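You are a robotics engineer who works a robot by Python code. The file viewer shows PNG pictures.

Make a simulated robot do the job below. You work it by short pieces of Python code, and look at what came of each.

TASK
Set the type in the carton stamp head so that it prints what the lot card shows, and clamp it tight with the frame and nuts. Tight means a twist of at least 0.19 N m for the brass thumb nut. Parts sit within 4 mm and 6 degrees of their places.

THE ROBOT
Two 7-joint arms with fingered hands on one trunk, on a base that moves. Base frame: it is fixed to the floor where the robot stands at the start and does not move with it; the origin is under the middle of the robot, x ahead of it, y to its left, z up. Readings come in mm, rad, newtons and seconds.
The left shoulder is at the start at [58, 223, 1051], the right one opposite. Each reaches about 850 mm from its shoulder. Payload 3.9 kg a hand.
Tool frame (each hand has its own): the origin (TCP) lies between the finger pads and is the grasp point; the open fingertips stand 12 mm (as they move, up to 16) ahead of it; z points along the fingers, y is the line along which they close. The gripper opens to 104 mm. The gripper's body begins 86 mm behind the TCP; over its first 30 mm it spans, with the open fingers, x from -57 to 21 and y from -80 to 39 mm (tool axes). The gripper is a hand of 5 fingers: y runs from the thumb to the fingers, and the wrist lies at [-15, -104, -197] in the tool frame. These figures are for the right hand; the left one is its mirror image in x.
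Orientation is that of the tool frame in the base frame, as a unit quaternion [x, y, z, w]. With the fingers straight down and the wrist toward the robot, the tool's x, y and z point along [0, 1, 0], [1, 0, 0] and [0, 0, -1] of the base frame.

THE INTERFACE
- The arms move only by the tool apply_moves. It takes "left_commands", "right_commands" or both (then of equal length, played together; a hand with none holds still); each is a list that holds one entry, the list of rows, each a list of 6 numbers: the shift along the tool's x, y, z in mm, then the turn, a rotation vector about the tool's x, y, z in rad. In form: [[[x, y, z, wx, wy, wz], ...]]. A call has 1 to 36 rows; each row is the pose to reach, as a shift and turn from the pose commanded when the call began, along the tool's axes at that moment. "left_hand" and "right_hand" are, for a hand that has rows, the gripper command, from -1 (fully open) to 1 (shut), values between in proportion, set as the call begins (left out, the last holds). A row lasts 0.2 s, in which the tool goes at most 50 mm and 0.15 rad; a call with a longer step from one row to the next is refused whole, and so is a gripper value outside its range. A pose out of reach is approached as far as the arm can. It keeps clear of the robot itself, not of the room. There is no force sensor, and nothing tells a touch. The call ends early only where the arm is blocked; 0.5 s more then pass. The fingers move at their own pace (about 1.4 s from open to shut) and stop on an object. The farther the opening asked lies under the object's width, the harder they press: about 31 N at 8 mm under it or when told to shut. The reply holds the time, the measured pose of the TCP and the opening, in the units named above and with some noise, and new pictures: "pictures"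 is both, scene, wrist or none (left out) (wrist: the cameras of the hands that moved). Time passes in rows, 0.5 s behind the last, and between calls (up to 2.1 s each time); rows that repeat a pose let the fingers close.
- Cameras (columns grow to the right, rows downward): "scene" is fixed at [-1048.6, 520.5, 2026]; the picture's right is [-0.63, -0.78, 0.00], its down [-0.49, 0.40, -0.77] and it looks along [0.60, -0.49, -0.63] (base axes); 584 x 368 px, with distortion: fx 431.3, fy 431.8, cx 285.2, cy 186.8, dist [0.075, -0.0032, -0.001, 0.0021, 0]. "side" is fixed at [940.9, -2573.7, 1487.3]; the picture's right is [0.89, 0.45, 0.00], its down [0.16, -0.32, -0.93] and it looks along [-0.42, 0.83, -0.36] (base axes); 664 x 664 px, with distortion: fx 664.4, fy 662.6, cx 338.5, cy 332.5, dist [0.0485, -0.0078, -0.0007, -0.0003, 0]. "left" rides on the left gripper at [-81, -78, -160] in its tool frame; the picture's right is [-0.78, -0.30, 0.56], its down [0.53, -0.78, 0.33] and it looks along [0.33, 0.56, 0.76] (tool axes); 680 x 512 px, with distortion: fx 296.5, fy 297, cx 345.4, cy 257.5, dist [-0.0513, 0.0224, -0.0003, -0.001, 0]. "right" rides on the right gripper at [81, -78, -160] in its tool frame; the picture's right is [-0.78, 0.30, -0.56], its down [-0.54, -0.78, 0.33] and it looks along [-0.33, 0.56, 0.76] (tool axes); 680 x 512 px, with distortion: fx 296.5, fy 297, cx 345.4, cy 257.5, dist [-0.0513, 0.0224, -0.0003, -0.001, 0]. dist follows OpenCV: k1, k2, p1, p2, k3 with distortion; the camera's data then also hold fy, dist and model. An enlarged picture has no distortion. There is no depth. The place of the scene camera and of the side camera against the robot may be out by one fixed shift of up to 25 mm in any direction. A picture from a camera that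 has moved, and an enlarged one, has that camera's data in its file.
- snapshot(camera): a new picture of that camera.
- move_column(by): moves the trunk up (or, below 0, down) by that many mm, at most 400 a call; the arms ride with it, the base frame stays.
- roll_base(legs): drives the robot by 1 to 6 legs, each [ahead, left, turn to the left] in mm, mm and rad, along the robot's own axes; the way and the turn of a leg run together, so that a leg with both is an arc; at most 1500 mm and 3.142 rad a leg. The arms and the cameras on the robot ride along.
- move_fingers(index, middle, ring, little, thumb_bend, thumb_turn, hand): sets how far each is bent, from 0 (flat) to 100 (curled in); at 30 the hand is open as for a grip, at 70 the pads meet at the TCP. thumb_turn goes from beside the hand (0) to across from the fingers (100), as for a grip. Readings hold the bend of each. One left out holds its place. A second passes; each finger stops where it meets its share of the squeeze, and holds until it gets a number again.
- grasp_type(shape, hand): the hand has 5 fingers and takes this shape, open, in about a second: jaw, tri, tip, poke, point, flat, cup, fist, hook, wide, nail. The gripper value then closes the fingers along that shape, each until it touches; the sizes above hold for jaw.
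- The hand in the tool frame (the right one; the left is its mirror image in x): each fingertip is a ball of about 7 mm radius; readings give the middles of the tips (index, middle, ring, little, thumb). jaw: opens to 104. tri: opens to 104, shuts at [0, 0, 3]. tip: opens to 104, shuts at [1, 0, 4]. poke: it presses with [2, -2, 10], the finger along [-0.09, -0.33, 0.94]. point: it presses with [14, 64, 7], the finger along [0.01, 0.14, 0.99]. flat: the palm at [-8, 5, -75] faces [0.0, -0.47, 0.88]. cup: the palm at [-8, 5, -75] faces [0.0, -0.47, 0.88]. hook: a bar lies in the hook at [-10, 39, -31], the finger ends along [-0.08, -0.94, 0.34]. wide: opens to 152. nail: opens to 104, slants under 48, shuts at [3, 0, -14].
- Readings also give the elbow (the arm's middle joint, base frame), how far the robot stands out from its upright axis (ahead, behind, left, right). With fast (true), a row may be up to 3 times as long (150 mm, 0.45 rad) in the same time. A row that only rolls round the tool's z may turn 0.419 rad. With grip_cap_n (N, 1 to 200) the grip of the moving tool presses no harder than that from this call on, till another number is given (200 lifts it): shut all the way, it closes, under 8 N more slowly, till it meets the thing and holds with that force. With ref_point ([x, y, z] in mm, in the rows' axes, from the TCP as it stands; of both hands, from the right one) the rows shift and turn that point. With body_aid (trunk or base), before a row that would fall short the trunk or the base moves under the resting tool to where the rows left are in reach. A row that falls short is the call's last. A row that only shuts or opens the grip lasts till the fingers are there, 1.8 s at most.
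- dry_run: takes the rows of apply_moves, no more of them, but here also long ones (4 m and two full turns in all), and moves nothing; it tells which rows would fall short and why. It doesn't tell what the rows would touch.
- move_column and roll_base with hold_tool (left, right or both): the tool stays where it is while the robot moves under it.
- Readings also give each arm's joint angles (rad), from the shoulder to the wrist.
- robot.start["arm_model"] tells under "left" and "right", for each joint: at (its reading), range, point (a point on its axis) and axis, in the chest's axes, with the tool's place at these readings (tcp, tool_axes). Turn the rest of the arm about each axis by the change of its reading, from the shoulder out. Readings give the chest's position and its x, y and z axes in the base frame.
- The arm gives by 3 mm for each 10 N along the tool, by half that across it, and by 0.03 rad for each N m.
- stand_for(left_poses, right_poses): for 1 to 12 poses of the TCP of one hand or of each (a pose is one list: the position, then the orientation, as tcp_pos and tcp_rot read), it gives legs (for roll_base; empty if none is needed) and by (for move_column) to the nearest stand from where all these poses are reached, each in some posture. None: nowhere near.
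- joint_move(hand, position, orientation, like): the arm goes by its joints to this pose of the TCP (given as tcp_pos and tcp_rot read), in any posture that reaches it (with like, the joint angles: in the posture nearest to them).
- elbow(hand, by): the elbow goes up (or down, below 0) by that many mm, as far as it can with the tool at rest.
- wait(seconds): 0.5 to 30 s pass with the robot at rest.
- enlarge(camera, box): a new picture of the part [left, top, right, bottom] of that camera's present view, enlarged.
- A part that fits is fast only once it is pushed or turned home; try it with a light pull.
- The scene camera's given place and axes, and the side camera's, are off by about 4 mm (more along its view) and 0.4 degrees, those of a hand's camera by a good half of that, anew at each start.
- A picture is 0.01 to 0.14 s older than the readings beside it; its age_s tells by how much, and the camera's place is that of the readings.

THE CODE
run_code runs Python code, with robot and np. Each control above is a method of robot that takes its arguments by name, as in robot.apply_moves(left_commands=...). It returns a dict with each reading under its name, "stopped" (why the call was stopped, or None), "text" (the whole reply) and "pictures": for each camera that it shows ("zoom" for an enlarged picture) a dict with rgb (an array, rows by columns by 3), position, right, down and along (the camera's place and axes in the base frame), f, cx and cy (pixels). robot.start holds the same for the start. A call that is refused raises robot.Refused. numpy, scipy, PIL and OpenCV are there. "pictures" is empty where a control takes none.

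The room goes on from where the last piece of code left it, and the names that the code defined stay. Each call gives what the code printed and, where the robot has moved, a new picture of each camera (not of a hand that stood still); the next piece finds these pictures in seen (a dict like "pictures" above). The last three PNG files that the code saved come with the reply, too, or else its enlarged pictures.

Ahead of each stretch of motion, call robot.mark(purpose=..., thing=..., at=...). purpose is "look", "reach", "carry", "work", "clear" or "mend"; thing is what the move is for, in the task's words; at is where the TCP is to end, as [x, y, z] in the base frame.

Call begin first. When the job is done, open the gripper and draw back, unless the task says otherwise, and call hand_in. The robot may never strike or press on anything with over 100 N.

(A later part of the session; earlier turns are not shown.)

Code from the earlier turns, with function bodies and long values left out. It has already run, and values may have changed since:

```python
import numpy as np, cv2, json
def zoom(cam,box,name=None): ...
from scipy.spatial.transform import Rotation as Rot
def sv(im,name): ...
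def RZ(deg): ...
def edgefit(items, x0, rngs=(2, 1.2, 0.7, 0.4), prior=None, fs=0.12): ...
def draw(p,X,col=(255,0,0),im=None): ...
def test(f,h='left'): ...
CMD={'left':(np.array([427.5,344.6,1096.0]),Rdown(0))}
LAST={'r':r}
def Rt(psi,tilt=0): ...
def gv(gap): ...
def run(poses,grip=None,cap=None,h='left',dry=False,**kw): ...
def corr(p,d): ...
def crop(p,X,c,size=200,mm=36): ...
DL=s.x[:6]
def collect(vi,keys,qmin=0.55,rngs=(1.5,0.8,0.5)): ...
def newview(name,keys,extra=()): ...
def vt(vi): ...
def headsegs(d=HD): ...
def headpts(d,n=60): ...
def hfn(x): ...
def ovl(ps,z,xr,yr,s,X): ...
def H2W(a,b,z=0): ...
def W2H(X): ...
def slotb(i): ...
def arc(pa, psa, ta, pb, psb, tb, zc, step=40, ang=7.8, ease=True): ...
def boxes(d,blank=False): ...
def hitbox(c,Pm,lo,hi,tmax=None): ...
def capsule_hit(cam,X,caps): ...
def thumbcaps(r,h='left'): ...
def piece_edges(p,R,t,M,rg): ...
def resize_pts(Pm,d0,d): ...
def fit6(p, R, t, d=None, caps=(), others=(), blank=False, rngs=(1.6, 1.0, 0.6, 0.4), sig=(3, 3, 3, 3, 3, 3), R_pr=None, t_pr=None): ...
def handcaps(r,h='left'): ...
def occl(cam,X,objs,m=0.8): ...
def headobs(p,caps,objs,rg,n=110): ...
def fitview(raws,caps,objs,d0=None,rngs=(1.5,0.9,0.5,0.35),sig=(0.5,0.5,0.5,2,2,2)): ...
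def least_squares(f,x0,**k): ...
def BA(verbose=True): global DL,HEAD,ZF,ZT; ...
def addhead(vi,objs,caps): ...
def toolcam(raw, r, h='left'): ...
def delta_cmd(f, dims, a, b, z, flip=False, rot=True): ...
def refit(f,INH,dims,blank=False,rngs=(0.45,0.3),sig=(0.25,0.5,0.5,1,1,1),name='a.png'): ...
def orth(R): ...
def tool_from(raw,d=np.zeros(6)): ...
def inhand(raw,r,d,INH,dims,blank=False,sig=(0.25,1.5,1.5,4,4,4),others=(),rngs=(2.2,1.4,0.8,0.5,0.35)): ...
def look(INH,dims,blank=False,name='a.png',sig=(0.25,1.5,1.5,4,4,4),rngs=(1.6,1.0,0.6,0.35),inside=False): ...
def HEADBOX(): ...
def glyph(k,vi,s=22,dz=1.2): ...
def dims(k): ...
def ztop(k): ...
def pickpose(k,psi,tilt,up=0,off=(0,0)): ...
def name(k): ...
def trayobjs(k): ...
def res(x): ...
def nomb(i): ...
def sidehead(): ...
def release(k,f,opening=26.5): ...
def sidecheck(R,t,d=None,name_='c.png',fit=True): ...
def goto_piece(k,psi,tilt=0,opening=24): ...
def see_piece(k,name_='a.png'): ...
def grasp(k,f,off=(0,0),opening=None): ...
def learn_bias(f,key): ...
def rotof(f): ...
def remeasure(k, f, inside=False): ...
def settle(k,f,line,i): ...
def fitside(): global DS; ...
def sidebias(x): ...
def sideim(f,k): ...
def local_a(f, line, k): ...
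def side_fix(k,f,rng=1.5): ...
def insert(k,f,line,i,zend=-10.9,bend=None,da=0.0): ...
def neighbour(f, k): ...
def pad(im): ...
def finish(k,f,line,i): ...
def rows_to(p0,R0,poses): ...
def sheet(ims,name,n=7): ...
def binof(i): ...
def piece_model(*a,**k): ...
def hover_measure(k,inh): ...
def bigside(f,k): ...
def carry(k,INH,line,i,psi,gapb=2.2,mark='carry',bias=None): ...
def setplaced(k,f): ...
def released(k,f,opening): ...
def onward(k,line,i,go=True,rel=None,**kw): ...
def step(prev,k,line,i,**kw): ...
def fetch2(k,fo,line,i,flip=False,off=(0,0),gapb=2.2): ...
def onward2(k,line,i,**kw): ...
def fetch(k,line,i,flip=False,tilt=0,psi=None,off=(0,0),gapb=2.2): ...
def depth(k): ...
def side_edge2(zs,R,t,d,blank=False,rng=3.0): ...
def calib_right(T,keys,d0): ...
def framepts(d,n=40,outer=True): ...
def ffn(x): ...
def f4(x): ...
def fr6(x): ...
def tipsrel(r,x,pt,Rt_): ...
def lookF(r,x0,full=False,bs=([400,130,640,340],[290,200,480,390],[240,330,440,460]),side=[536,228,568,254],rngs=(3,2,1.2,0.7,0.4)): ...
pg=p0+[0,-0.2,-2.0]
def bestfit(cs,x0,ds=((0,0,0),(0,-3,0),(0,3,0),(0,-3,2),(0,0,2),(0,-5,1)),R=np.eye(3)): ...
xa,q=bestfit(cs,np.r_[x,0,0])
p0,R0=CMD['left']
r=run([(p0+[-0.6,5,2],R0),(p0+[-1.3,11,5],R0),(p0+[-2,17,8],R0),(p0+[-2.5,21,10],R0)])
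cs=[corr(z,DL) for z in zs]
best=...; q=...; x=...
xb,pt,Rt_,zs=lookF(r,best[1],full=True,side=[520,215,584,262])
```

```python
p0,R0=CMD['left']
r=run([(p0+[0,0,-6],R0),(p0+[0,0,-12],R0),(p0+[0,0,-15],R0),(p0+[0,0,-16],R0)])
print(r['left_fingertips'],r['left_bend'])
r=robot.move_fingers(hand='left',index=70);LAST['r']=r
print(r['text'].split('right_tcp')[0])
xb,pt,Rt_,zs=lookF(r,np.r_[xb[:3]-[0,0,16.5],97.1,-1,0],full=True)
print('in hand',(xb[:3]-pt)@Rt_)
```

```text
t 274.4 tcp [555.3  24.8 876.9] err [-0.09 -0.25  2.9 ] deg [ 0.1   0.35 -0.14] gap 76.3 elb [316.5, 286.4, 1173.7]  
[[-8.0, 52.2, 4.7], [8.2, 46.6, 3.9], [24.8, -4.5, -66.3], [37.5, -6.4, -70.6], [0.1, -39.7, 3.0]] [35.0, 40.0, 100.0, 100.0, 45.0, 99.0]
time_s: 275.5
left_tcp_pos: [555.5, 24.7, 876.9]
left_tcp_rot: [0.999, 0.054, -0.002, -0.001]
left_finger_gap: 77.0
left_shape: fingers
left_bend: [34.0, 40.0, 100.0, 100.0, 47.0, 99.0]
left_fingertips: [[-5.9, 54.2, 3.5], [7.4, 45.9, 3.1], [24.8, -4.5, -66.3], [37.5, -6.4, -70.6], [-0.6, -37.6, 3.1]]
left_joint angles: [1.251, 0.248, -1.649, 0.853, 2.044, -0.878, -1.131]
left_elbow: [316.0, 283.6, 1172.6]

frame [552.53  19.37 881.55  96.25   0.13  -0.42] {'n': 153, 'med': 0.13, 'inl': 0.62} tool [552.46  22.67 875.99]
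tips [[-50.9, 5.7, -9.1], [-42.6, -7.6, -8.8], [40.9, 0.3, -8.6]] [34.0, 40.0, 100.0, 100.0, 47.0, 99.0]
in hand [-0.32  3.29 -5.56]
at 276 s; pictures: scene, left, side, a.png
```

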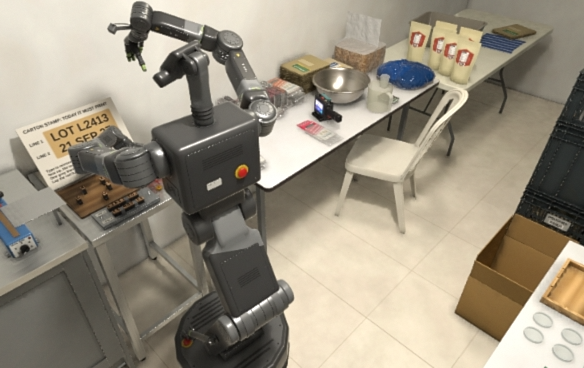

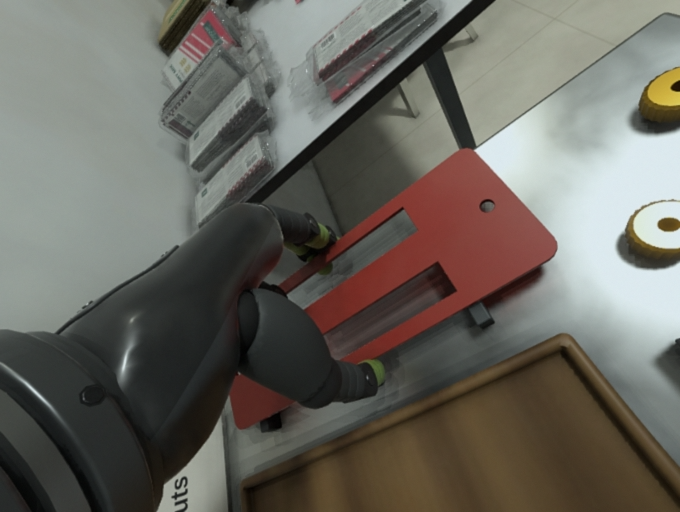

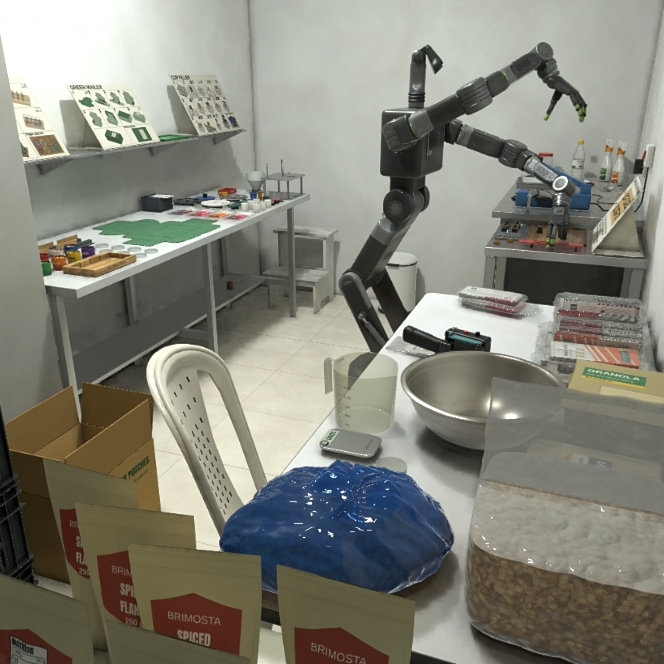

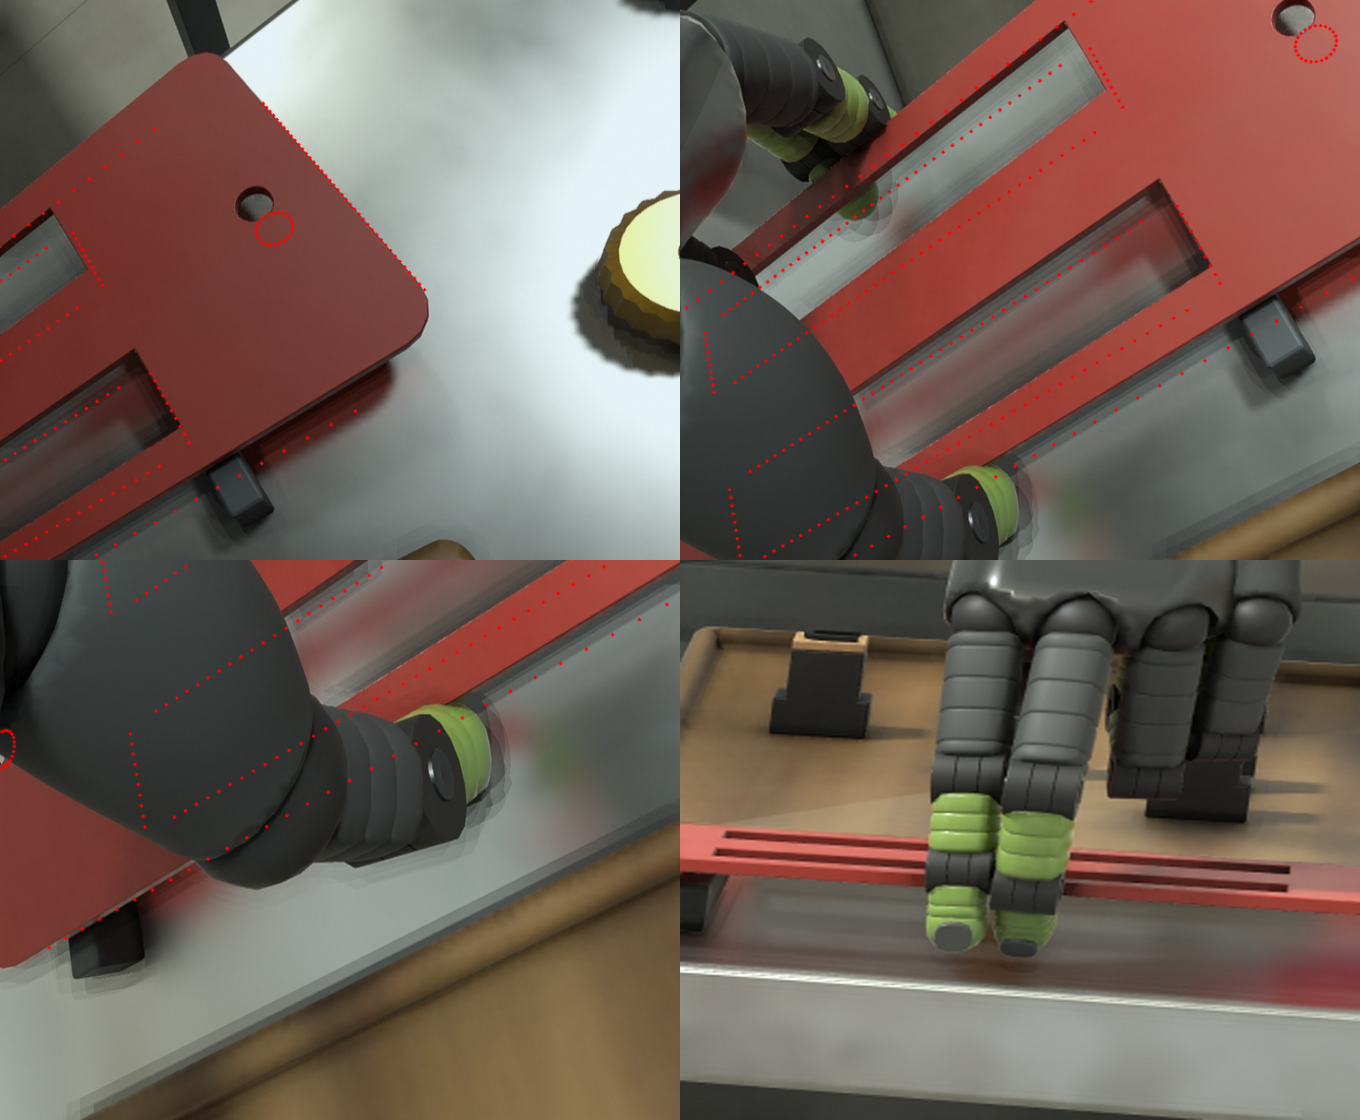

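```python
cs=[corr(z,DL) for z in zs]
best=None
for tx in (-3,-6,-9):
  for yaw in (97,99):
    for dy in (-5,-7):
      x,q=edgefit([(c,fr6) for c in cs],np.r_[pt+[0.5,dy,4.4+40*np.radians(-tx)],yaw,tx,0],rngs=(3,2,1.2,0.7,0.4))
      if best is None or q['n']*q['inl']>best[0]: best=(q['n']*q['inl'],x,q)
xb=best[1];print(best,'in hand',(xb[:3]-pt)@Rt_)
z1=zoom('left',[270,210,350,290]);z2=zoom('left',[335,340,405,410]);z3=zoom('side',[546,236,558,248])
tips=np.array(r['left_fingertips'])[[0,1,4]]@Rt_.T+pt
ims=[draw(corr(z,DL),tips,(0,0,255),draw(corr(z,DL),fr6(xb)[0])) for z in (z1,z2)]+[z3['rgb'],draw(cs[1],fr6(xb)[0])]
sheet([cv2.resize(i,(620,620)) for i in ims],'a.png',n=2)
```

```text
(234.49999999999997, array([553.52,  16.29, 884.08,  97.79,  -5.76,  -1.04]), {'n': 335, 'med': 0.098, 'inl': 0.7}) in hand [ 0.33  6.45 -8.09]
at 276 s; pictures: a.png
```

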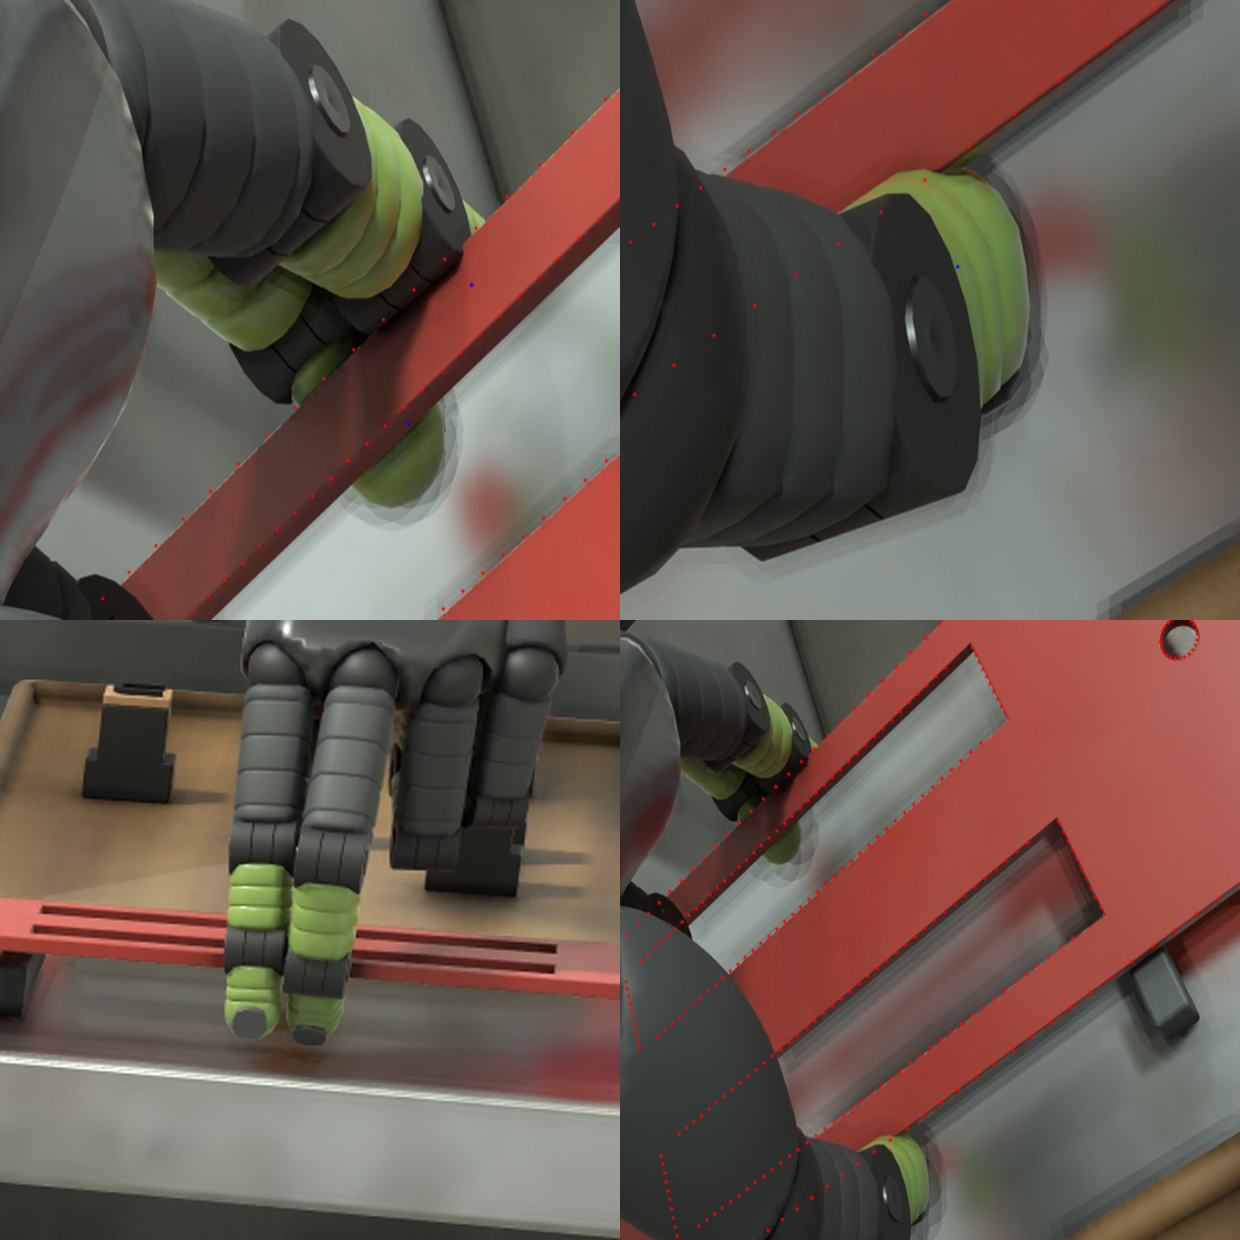

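```python
r=robot.move_fingers(hand='left',index=30,middle=30,thumb_bend=38);LAST['r']=r
print(r['left_fingertips'],r['left_bend'])
zs=[zoom('left',b) for b in ([400,130,640,340],[290,200,480,390],[210,330,440,460])];cs=[corr(z,DL) for z in zs];pt,Rt_=tool_from(zs[0])
best=None
for yaw in (96.5,98,99.5):
    for dy in (-3,-5,-7,-9,-11):
      x,q=edgefit([(c,f4) for c in cs],np.r_[pt+[1,dy,4],yaw],rngs=(3,2,1.2,0.7,0.4))
      if best is None or q['n']*q['inl']>best[0]: best=(q['n']*q['inl'],x,q)
x,pt,Rt_,zs=lookF(r,best[1],side=[544,235,560,249])
print('in hand',(x[:3]-pt)@Rt_)
```

```text
[[-6.1, 58.5, 3.9], [11.2, 60.1, 3.6], [24.8, -4.5, -66.3], [37.5, -6.4, -70.6], [3.5, -49.8, 3.0]] [31.0, 30.0, 100.0, 100.0, 40.0, 99.0]
frame [554.06  18.43 879.68  97.03] {'n': 328, 'med': 0.104, 'inl': 0.78} tool [552.65  22.55 876.45]
tips [[-54.1, 7.9, -7.1], [-56.0, -9.4, -6.9], [54.0, -3.3, -6.2]] [31.0, 30.0, 100.0, 100.0, 40.0, 99.0]
in hand [ 0.94  4.25 -3.24]
at 277 s; pictures: scene, left, side, a.png
```

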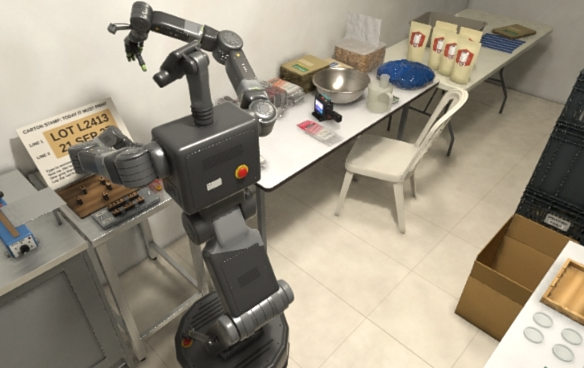

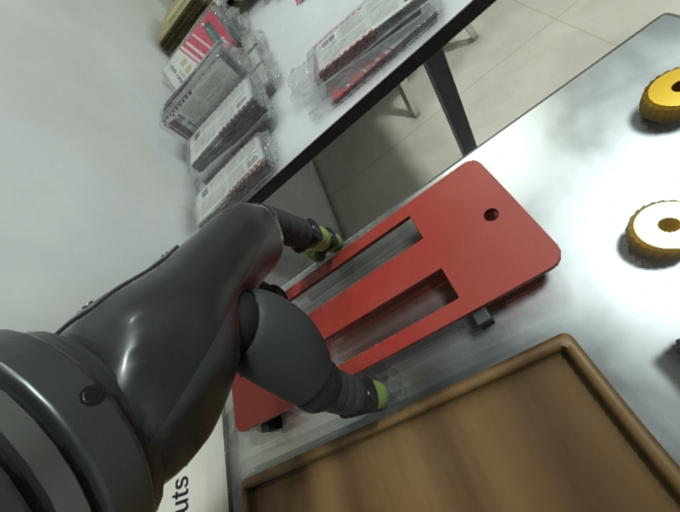

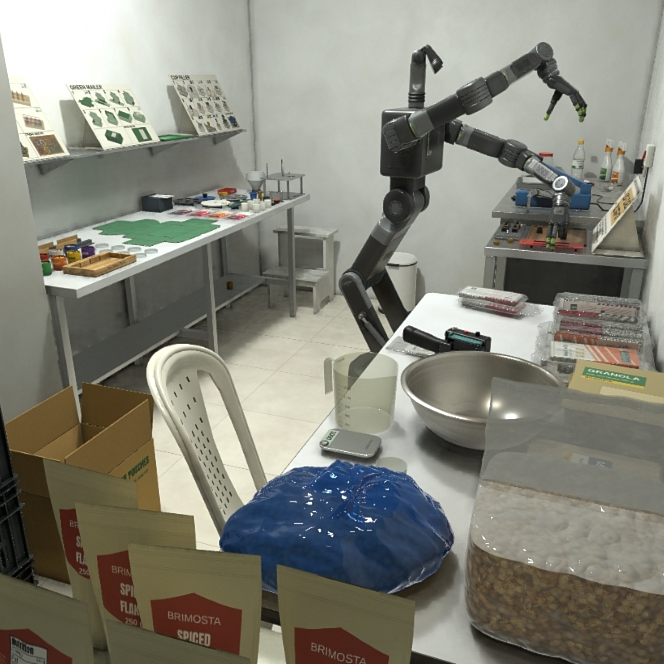

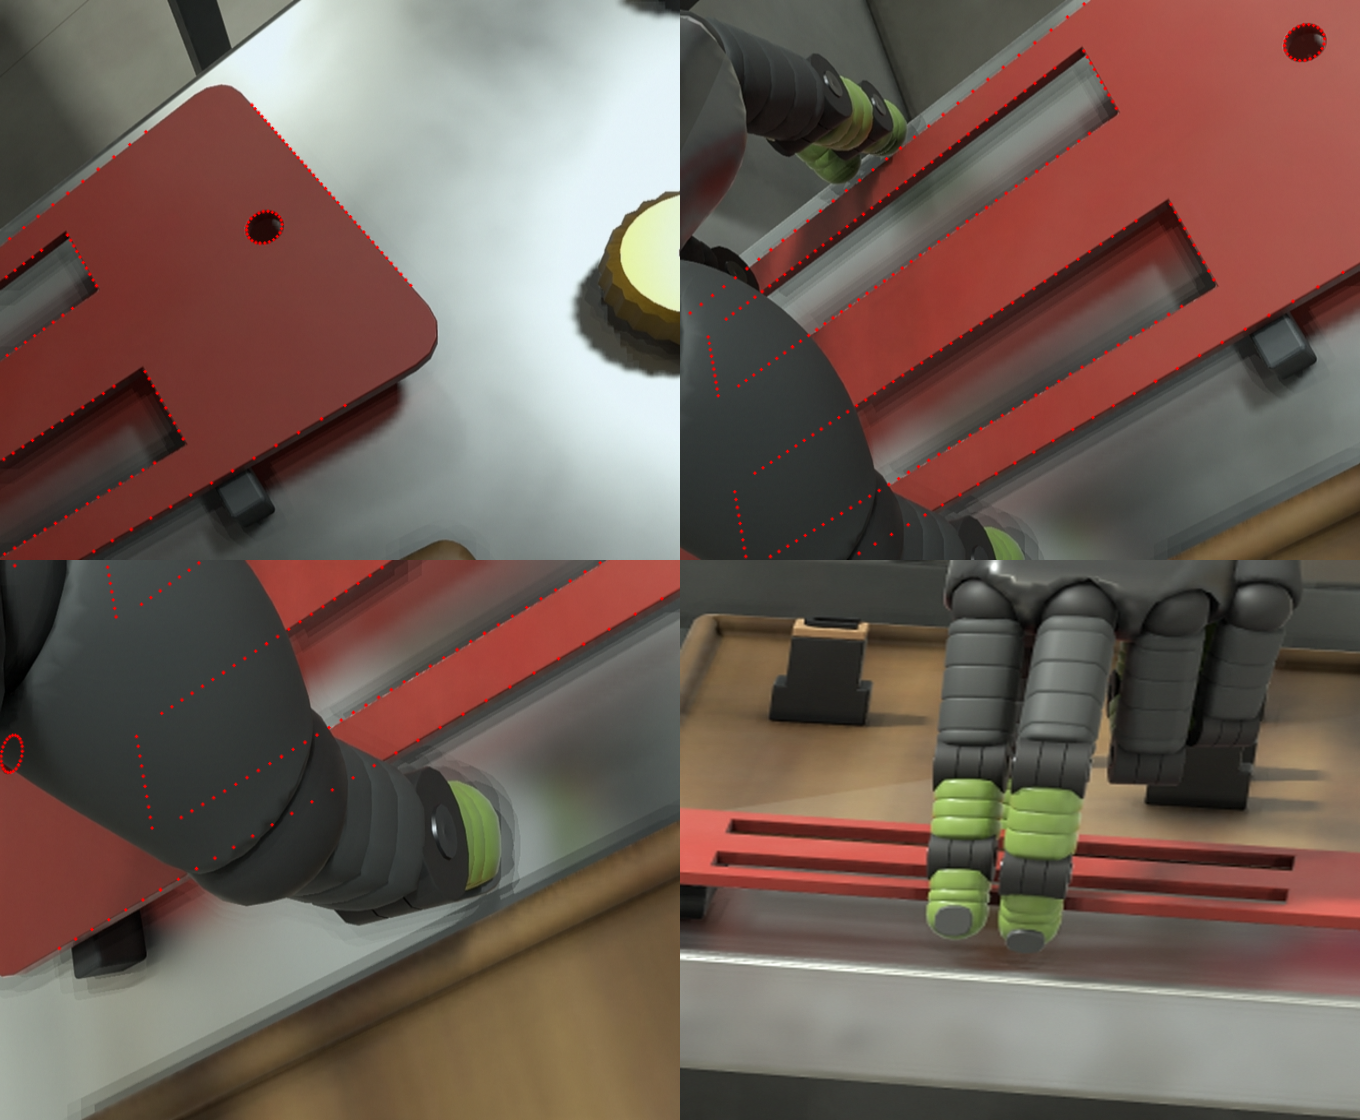

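```python
FX5=x.copy()
p0,R0=CMD['left']
R1=Rt(FX5[3]-180+0.1)@Rot.from_rotvec([np.radians(-1.5),0,0]).as_matrix()
want=np.array([0.0,1.5,-1.5])   # frame top centre in the tool frame
pg=p0+(FX5[:3]-R1@want-pt);print(pg-p0)
r=run([(pg+[0,-1,7],R1)])
r=robot.grasp_type(shape='tri',hand='left');print(r['left_fingertips'])
r=run([(pg+[0,-0.5,4],R1),(pg+[0,0,1],R1),(pg,R1)],grip=gv(99))
x,pt,Rt_,zs=lookF(r,FX5,side=[544,235,560,249])
print('in hand',(x[:3]-pt)@Rt_)
```

```text
[ 1.23 -2.68  1.69]
t 277.1 tcp [556.7  19.9 885.5] err [ 0.08 -1.47  2.81] deg [-0.01  0.21  0.09] gap 92.5 elb [318.1, 290.8, 1174.0]  
[[-8.0, 54.3, 4.9], [8.5, 59.1, 3.6], [25.0, -6.6, -56.9], [36.2, -8.5, -64.3], [0.1, -59.9, 1.3]]
t 279.4 tcp [557.8  20.5 879.2] err [ 1.18 -1.87  3.51] deg [ 0.12 -0.01  0.21] gap 95.8 elb [314.0, 287.1, 1172.6]  
frame [553.61  18.8  879.02  97.01] {'n': 332, 'med': 0.104, 'inl': 0.77} tool [553.52  19.95 878.79]
tips [[-51.2, 7.4, -4.7], [-55.6, -9.4, -2.7], [58.8, 0.5, -3.2]] [34.0, 32.0, 95.0, 96.0, 35.0, 97.0]
in hand [-0.06  1.16 -0.21]
at 279 s; pictures: scene, left, side, a.png
```

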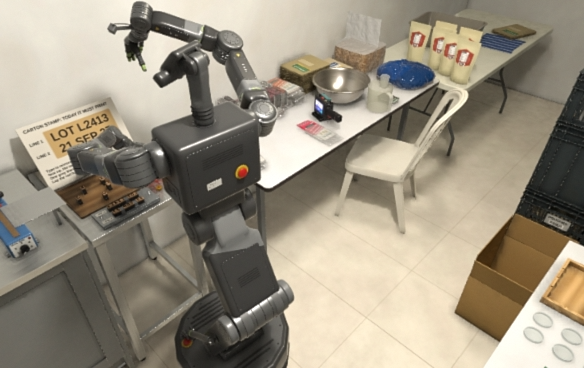

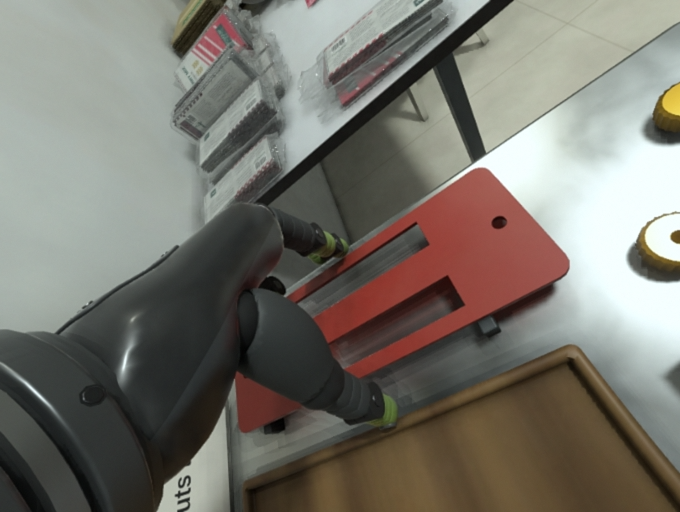

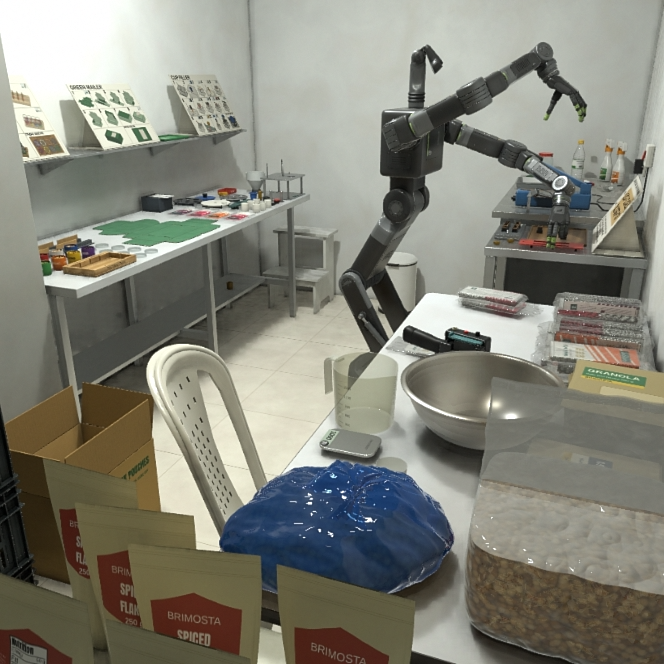

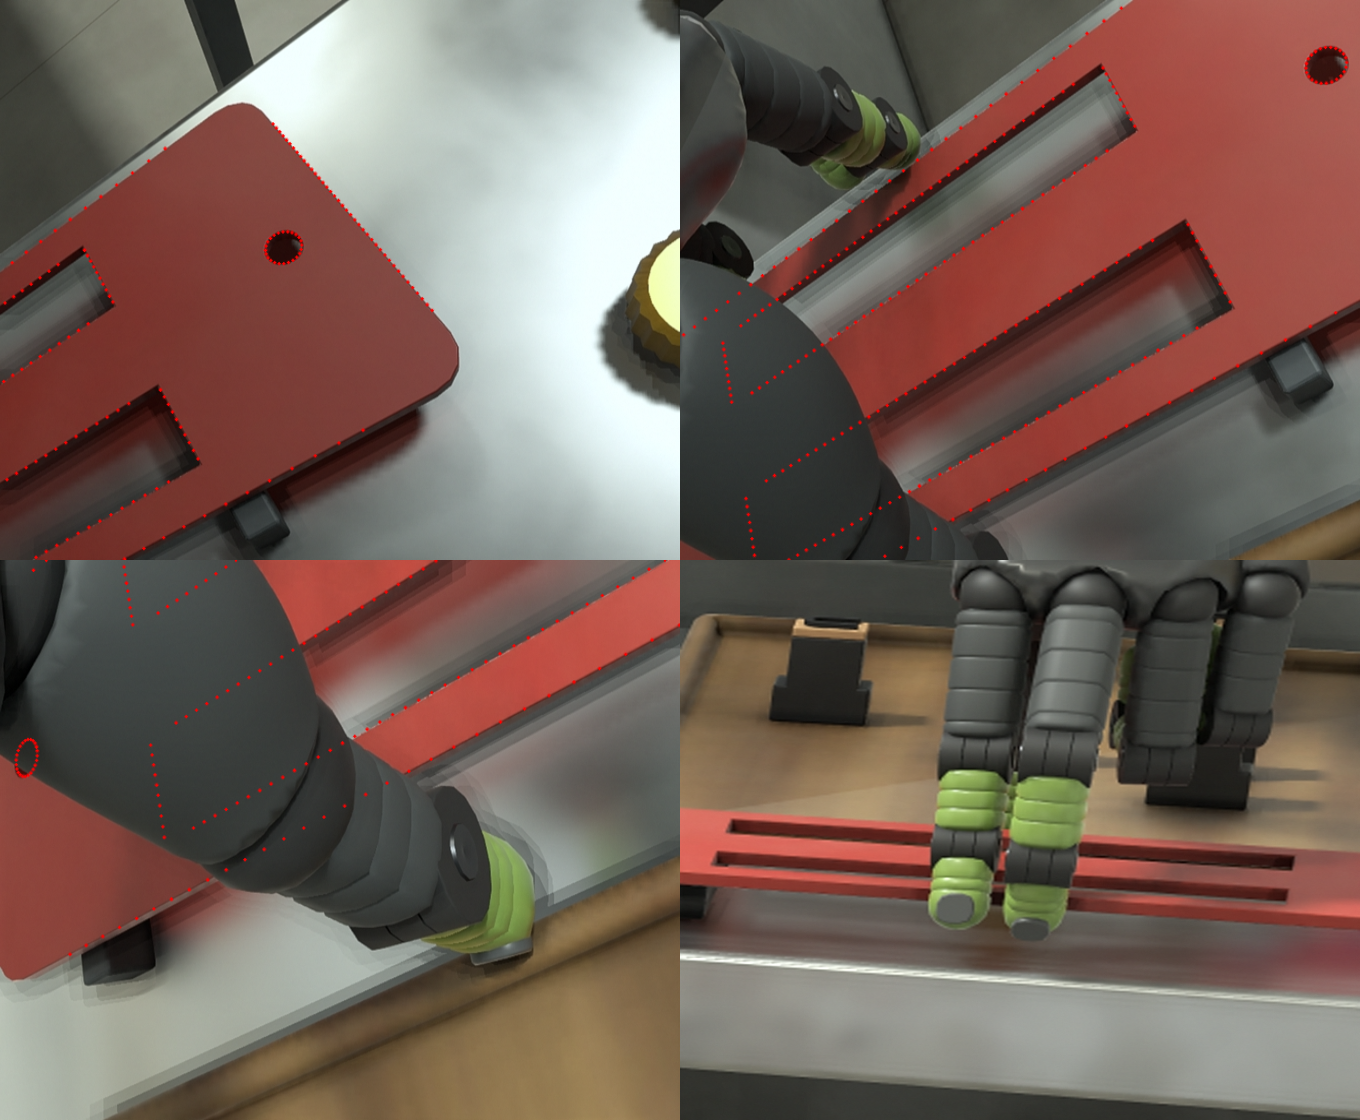

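```python
p0,R0=CMD['left']
pg=p0+[0,-0.3,-1.7]
r=run([(pg,R0)],grip=gv(95));print(r['left_fingertips'])
zpre=zoom('side',[544,235,560,249])
r=run([(pg,R0)]*2,grip=1,cap=12)
zs=[zoom('left',b) for b in ([400,130,640,340],[290,200,480,390],[210,330,440,460])];cs=[corr(z,DL) for z in zs];pt,Rt_=tool_from(zs[0])
xa,q=bestfit(cs,np.r_[x,-0.5,0],ds=((0,0,0.5),(0,-2,0.5),(0,2,0.5),(0,-4,1),(0,4,0)))
xb,pt,Rt_,zs=lookF(r,xa,full=True,side=[544,235,560,249],rngs=(0.7,0.4))
print('in hand',(xb[:3]-pt)@Rt_)
sv(zpre['rgb'],'b.png')
```

```text
t 280.1 tcp [556.2  21.  878.9] err [-0.42 -1.07  4.91] deg [0.47 0.01 0.1 ] gap 95.4 elb [312.8, 288.3, 1171.5]  
[[-9.6, 54.4, 4.2], [9.2, 54.3, 3.7], [25.1, -7.0, -55.7], [35.8, -7.7, -61.2], [-0.5, -56.7, 2.0]]
t 282.1 tcp [556.5  21.3 878.4] err [-0.12 -0.77  4.41] deg [ 0.02 -0.13  0.1 ] gap 77.3 elb [316.1, 288.4, 1174.4]  
frame [553.66  25.72 878.71  97.66   0.28  -0.01] {'n': 372, 'med': 0.101, 'inl': 0.8} tool [554.11  20.67 876.95]
tips [[-45.8, 8.5, -4.0], [-46.7, -8.7, -4.2], [44.3, -0.3, -6.0]] [44.0, 44.0, 100.0, 100.0, 37.0, 99.0]
in hand [ 0.19 -5.02 -1.9 ]
at 282 s; pictures: scene, left, side, a.png, b.png
```

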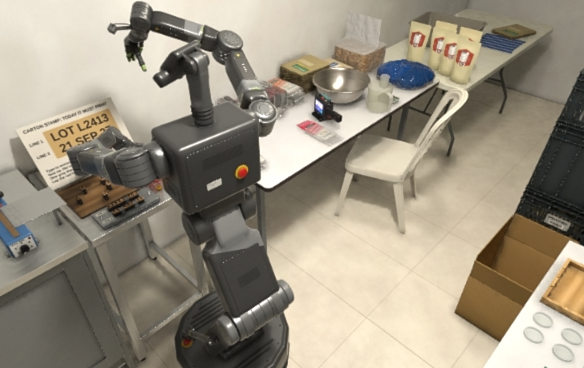

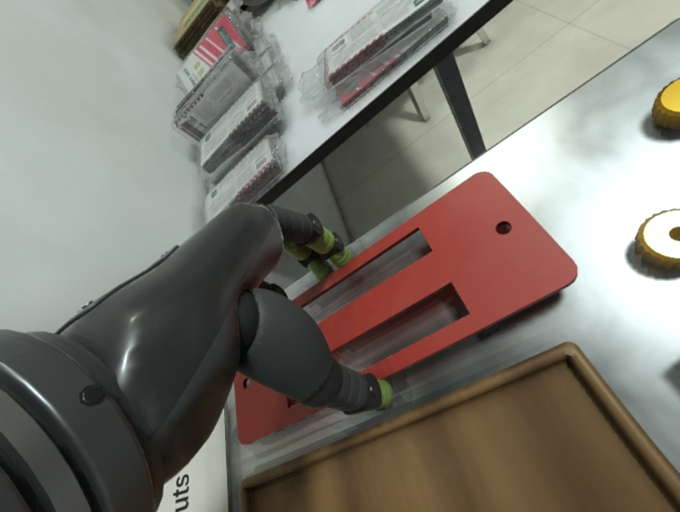

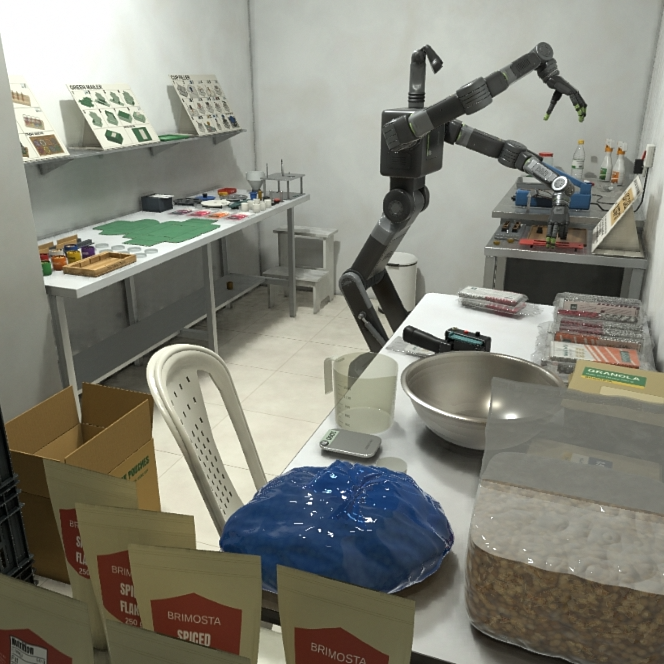

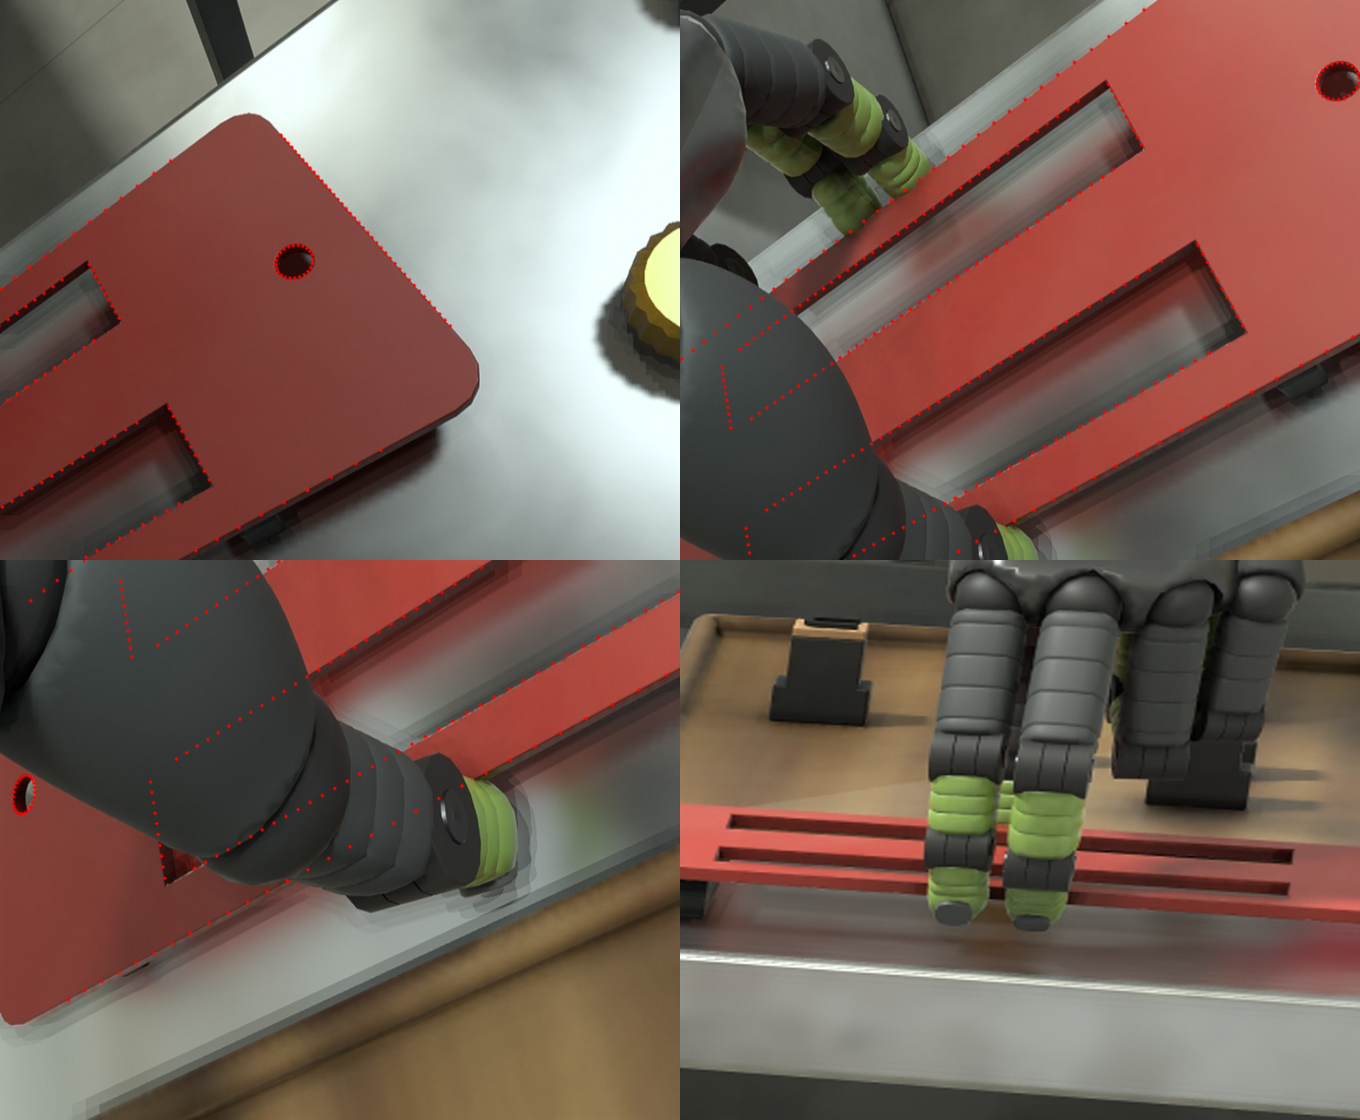

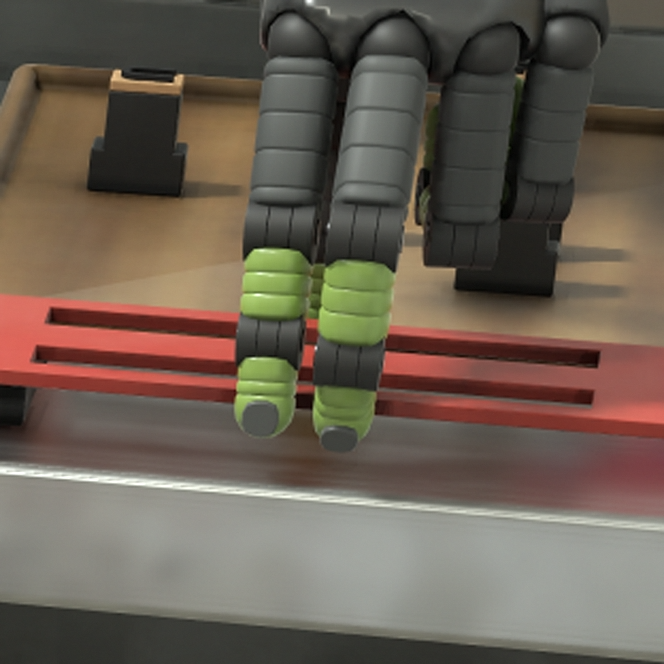

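```python
robot.mark(purpose='carry',thing='red frame',at=[359.6,201.2,912])
p0,R0=CMD['left']
r=run([(p0+[0,0,2],R0),(p0+[0,0,5],R0),(p0+[0,0,9],R0)])
zs=[zoom('left',b) for b in ([400,130,640,340],[290,200,480,390],[210,330,440,460])];cs=[corr(z,DL) for z in zs];pt,Rt_=tool_from(zs[0])
best=None
for ty in (-6,-3,0,3,6):
    x,q=edgefit([(c,fr6) for c in cs],np.r_[pt+Rt_@[0.19,-5,-1.9],97.66,0.3,ty],rngs=(3,2,1.2,0.7,0.4))
    if best is None or q['n']*q['inl']>best[0]: best=(q['n']*q['inl'],x,q)
xb,pt,Rt_,zs=lookF(r,best[1],full=True,side=[520,215,584,262],rngs=(0.7,0.4))
print('in hand',(xb[:3]-pt)@Rt_)
```

```text
t 283.1 tcp [555.6  19.7 885.2] err [-1.02 -2.37  2.21] deg [ 0.01 -0.02  0.1 ] gap 77.7 elb [310.0, 295.1, 1174.2]  
frame [552.7   27.57 885.09  97.73  -0.25   2.12] {'n': 412, 'med': 0.107, 'inl': 0.71} tool [553.25  23.   884.42]
tips [[-45.3, 8.4, -2.9], [-46.3, -8.8, -3.0], [44.5, -0.3, -6.4]] [44.0, 44.0, 100.0, 100.0, 37.0, 98.0]
in hand [ 0.02 -4.58 -0.8 ]
at 283 s; pictures: scene, left, side, a.png
```

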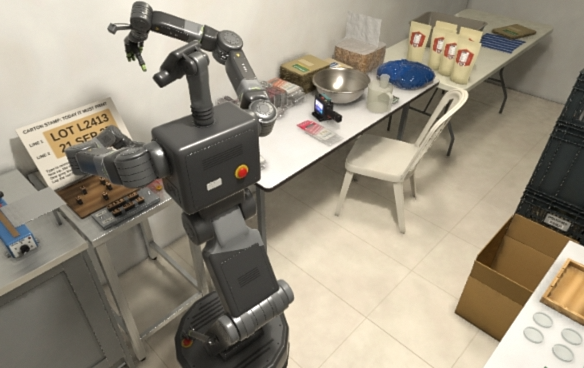

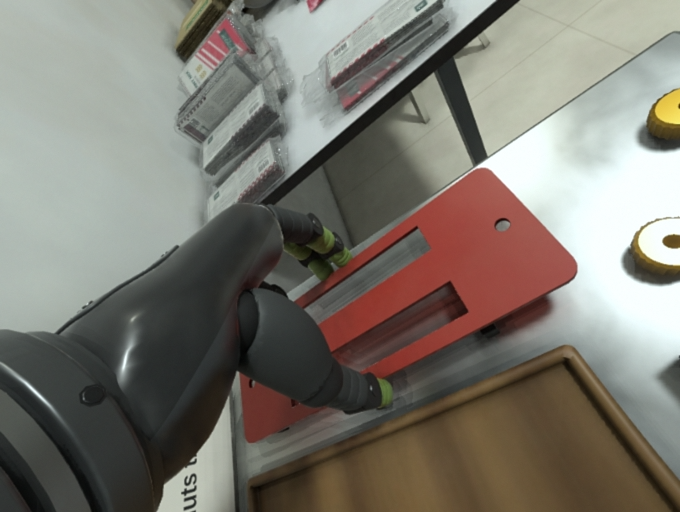

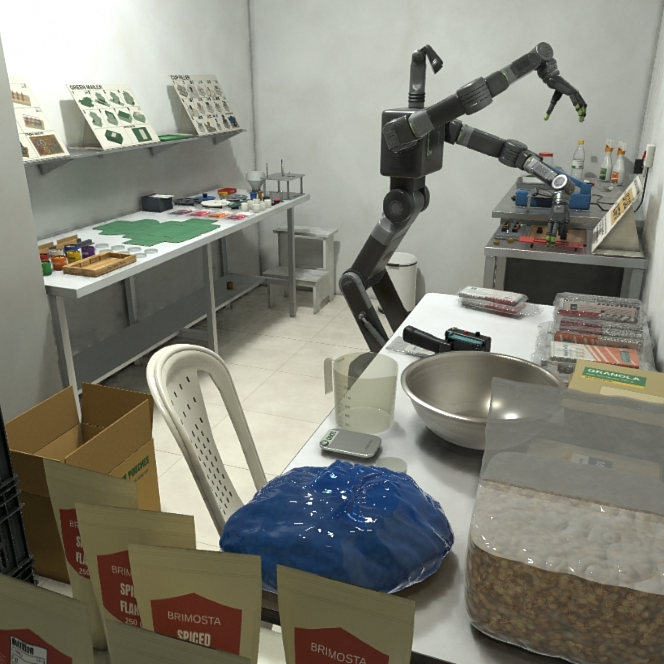

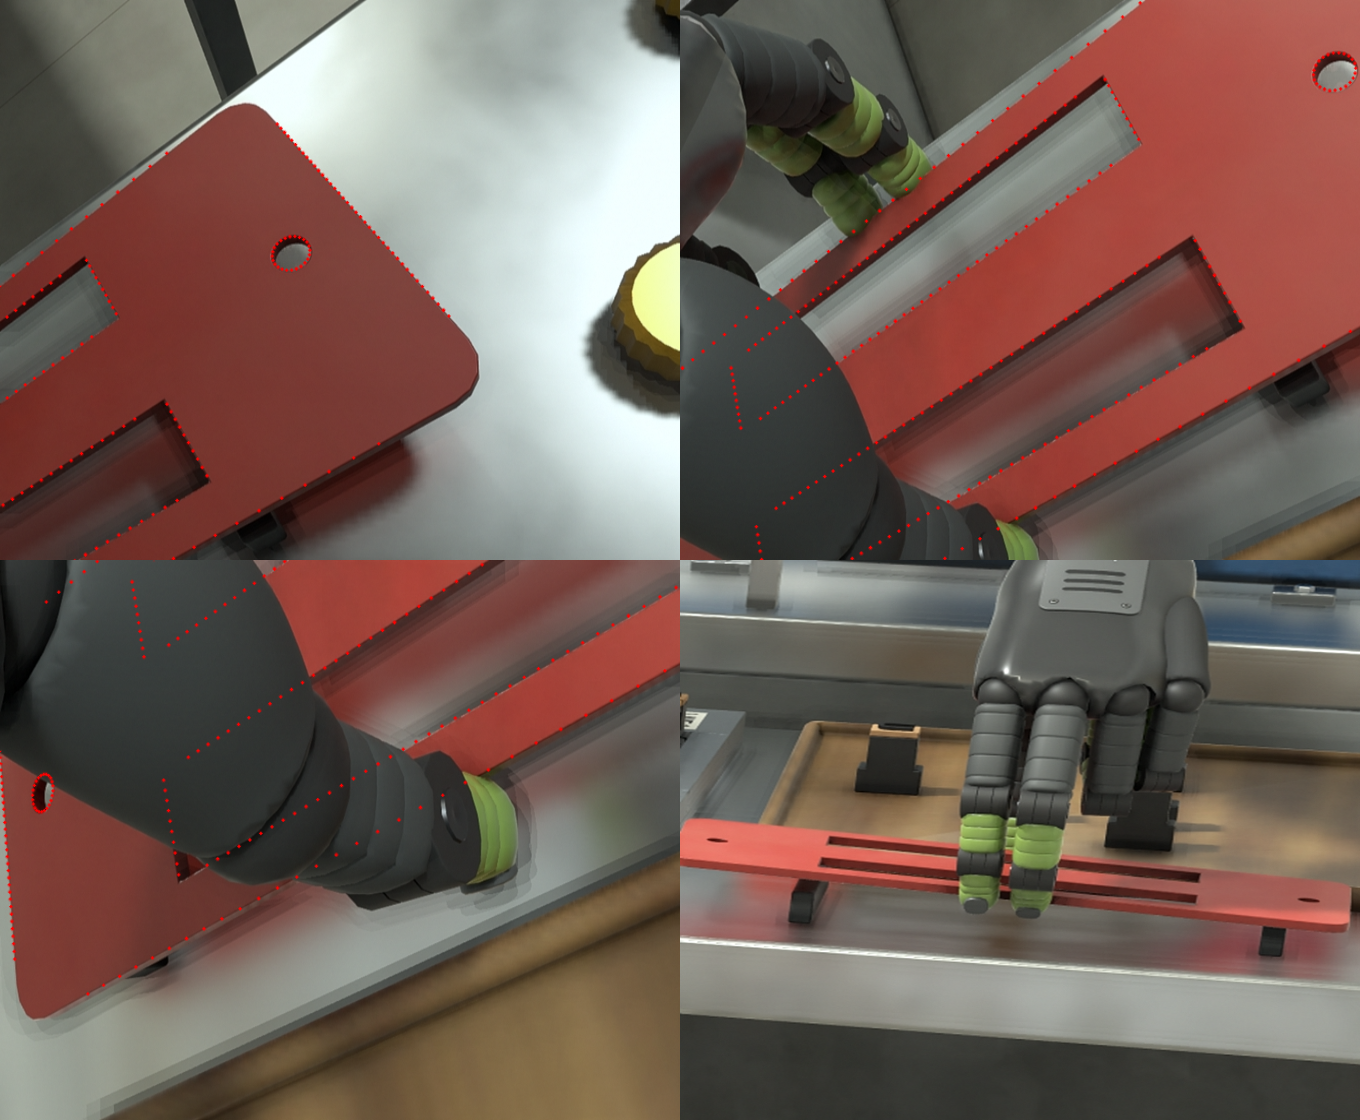

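```python
def inhand(x,pt,Rt_):
    R=Rot.from_rotvec(np.radians([x[4],x[5],0])).as_matrix()@RZ(x[3])
    B=np.array([[0,-1,0],[-1,0,0],[0,0,-1.]])  # frame axes a,b,up in tool axes when square
    return (x[:3]-pt)@Rt_, np.degrees(Rot.from_matrix(Rt_.T@R@B.T).as_rotvec())
print(inhand(xb,pt,Rt_))
za=zoom('left',[290,220,370,300]);zb=zoom('side',[544,234,560,248])
r=robot.wait(seconds=2);LAST['r']=r
zc_=zoom('left',[290,220,370,300]);zd=zoom('side',[544,234,560,248])
xb,pt,Rt_,zs=lookF(r,xb,full=True,side=[520,215,584,262],rngs=(2,1.2,0.7,0.4))
print(inhand(xb,pt,Rt_))
sheet([cv2.resize(z['rgb'],(600,600)) for z in (za,zc_,zb,zd)],'b.png',n=2)
```

```text
(array([ 0.02, -4.58, -0.8 ]), array([ 1.61, -2.22, -0.58]))
frame [555.08  26.6  885.35  97.72  -0.07   2.1 ] {'n': 355, 'med': 0.121, 'inl': 0.71} tool [555.65  21.97 884.75]
tips [[-45.4, 8.4, -2.7], [-46.3, -8.8, -2.9], [44.4, -0.3, -6.4]] [44.0, 44.0, 100.0, 100.0, 37.0, 98.0]
(array([ 0.01, -4.64, -0.74]), array([ 1.84, -2.06, -0.58]))
at 285 s; pictures: scene, side, a.png, b.png
```

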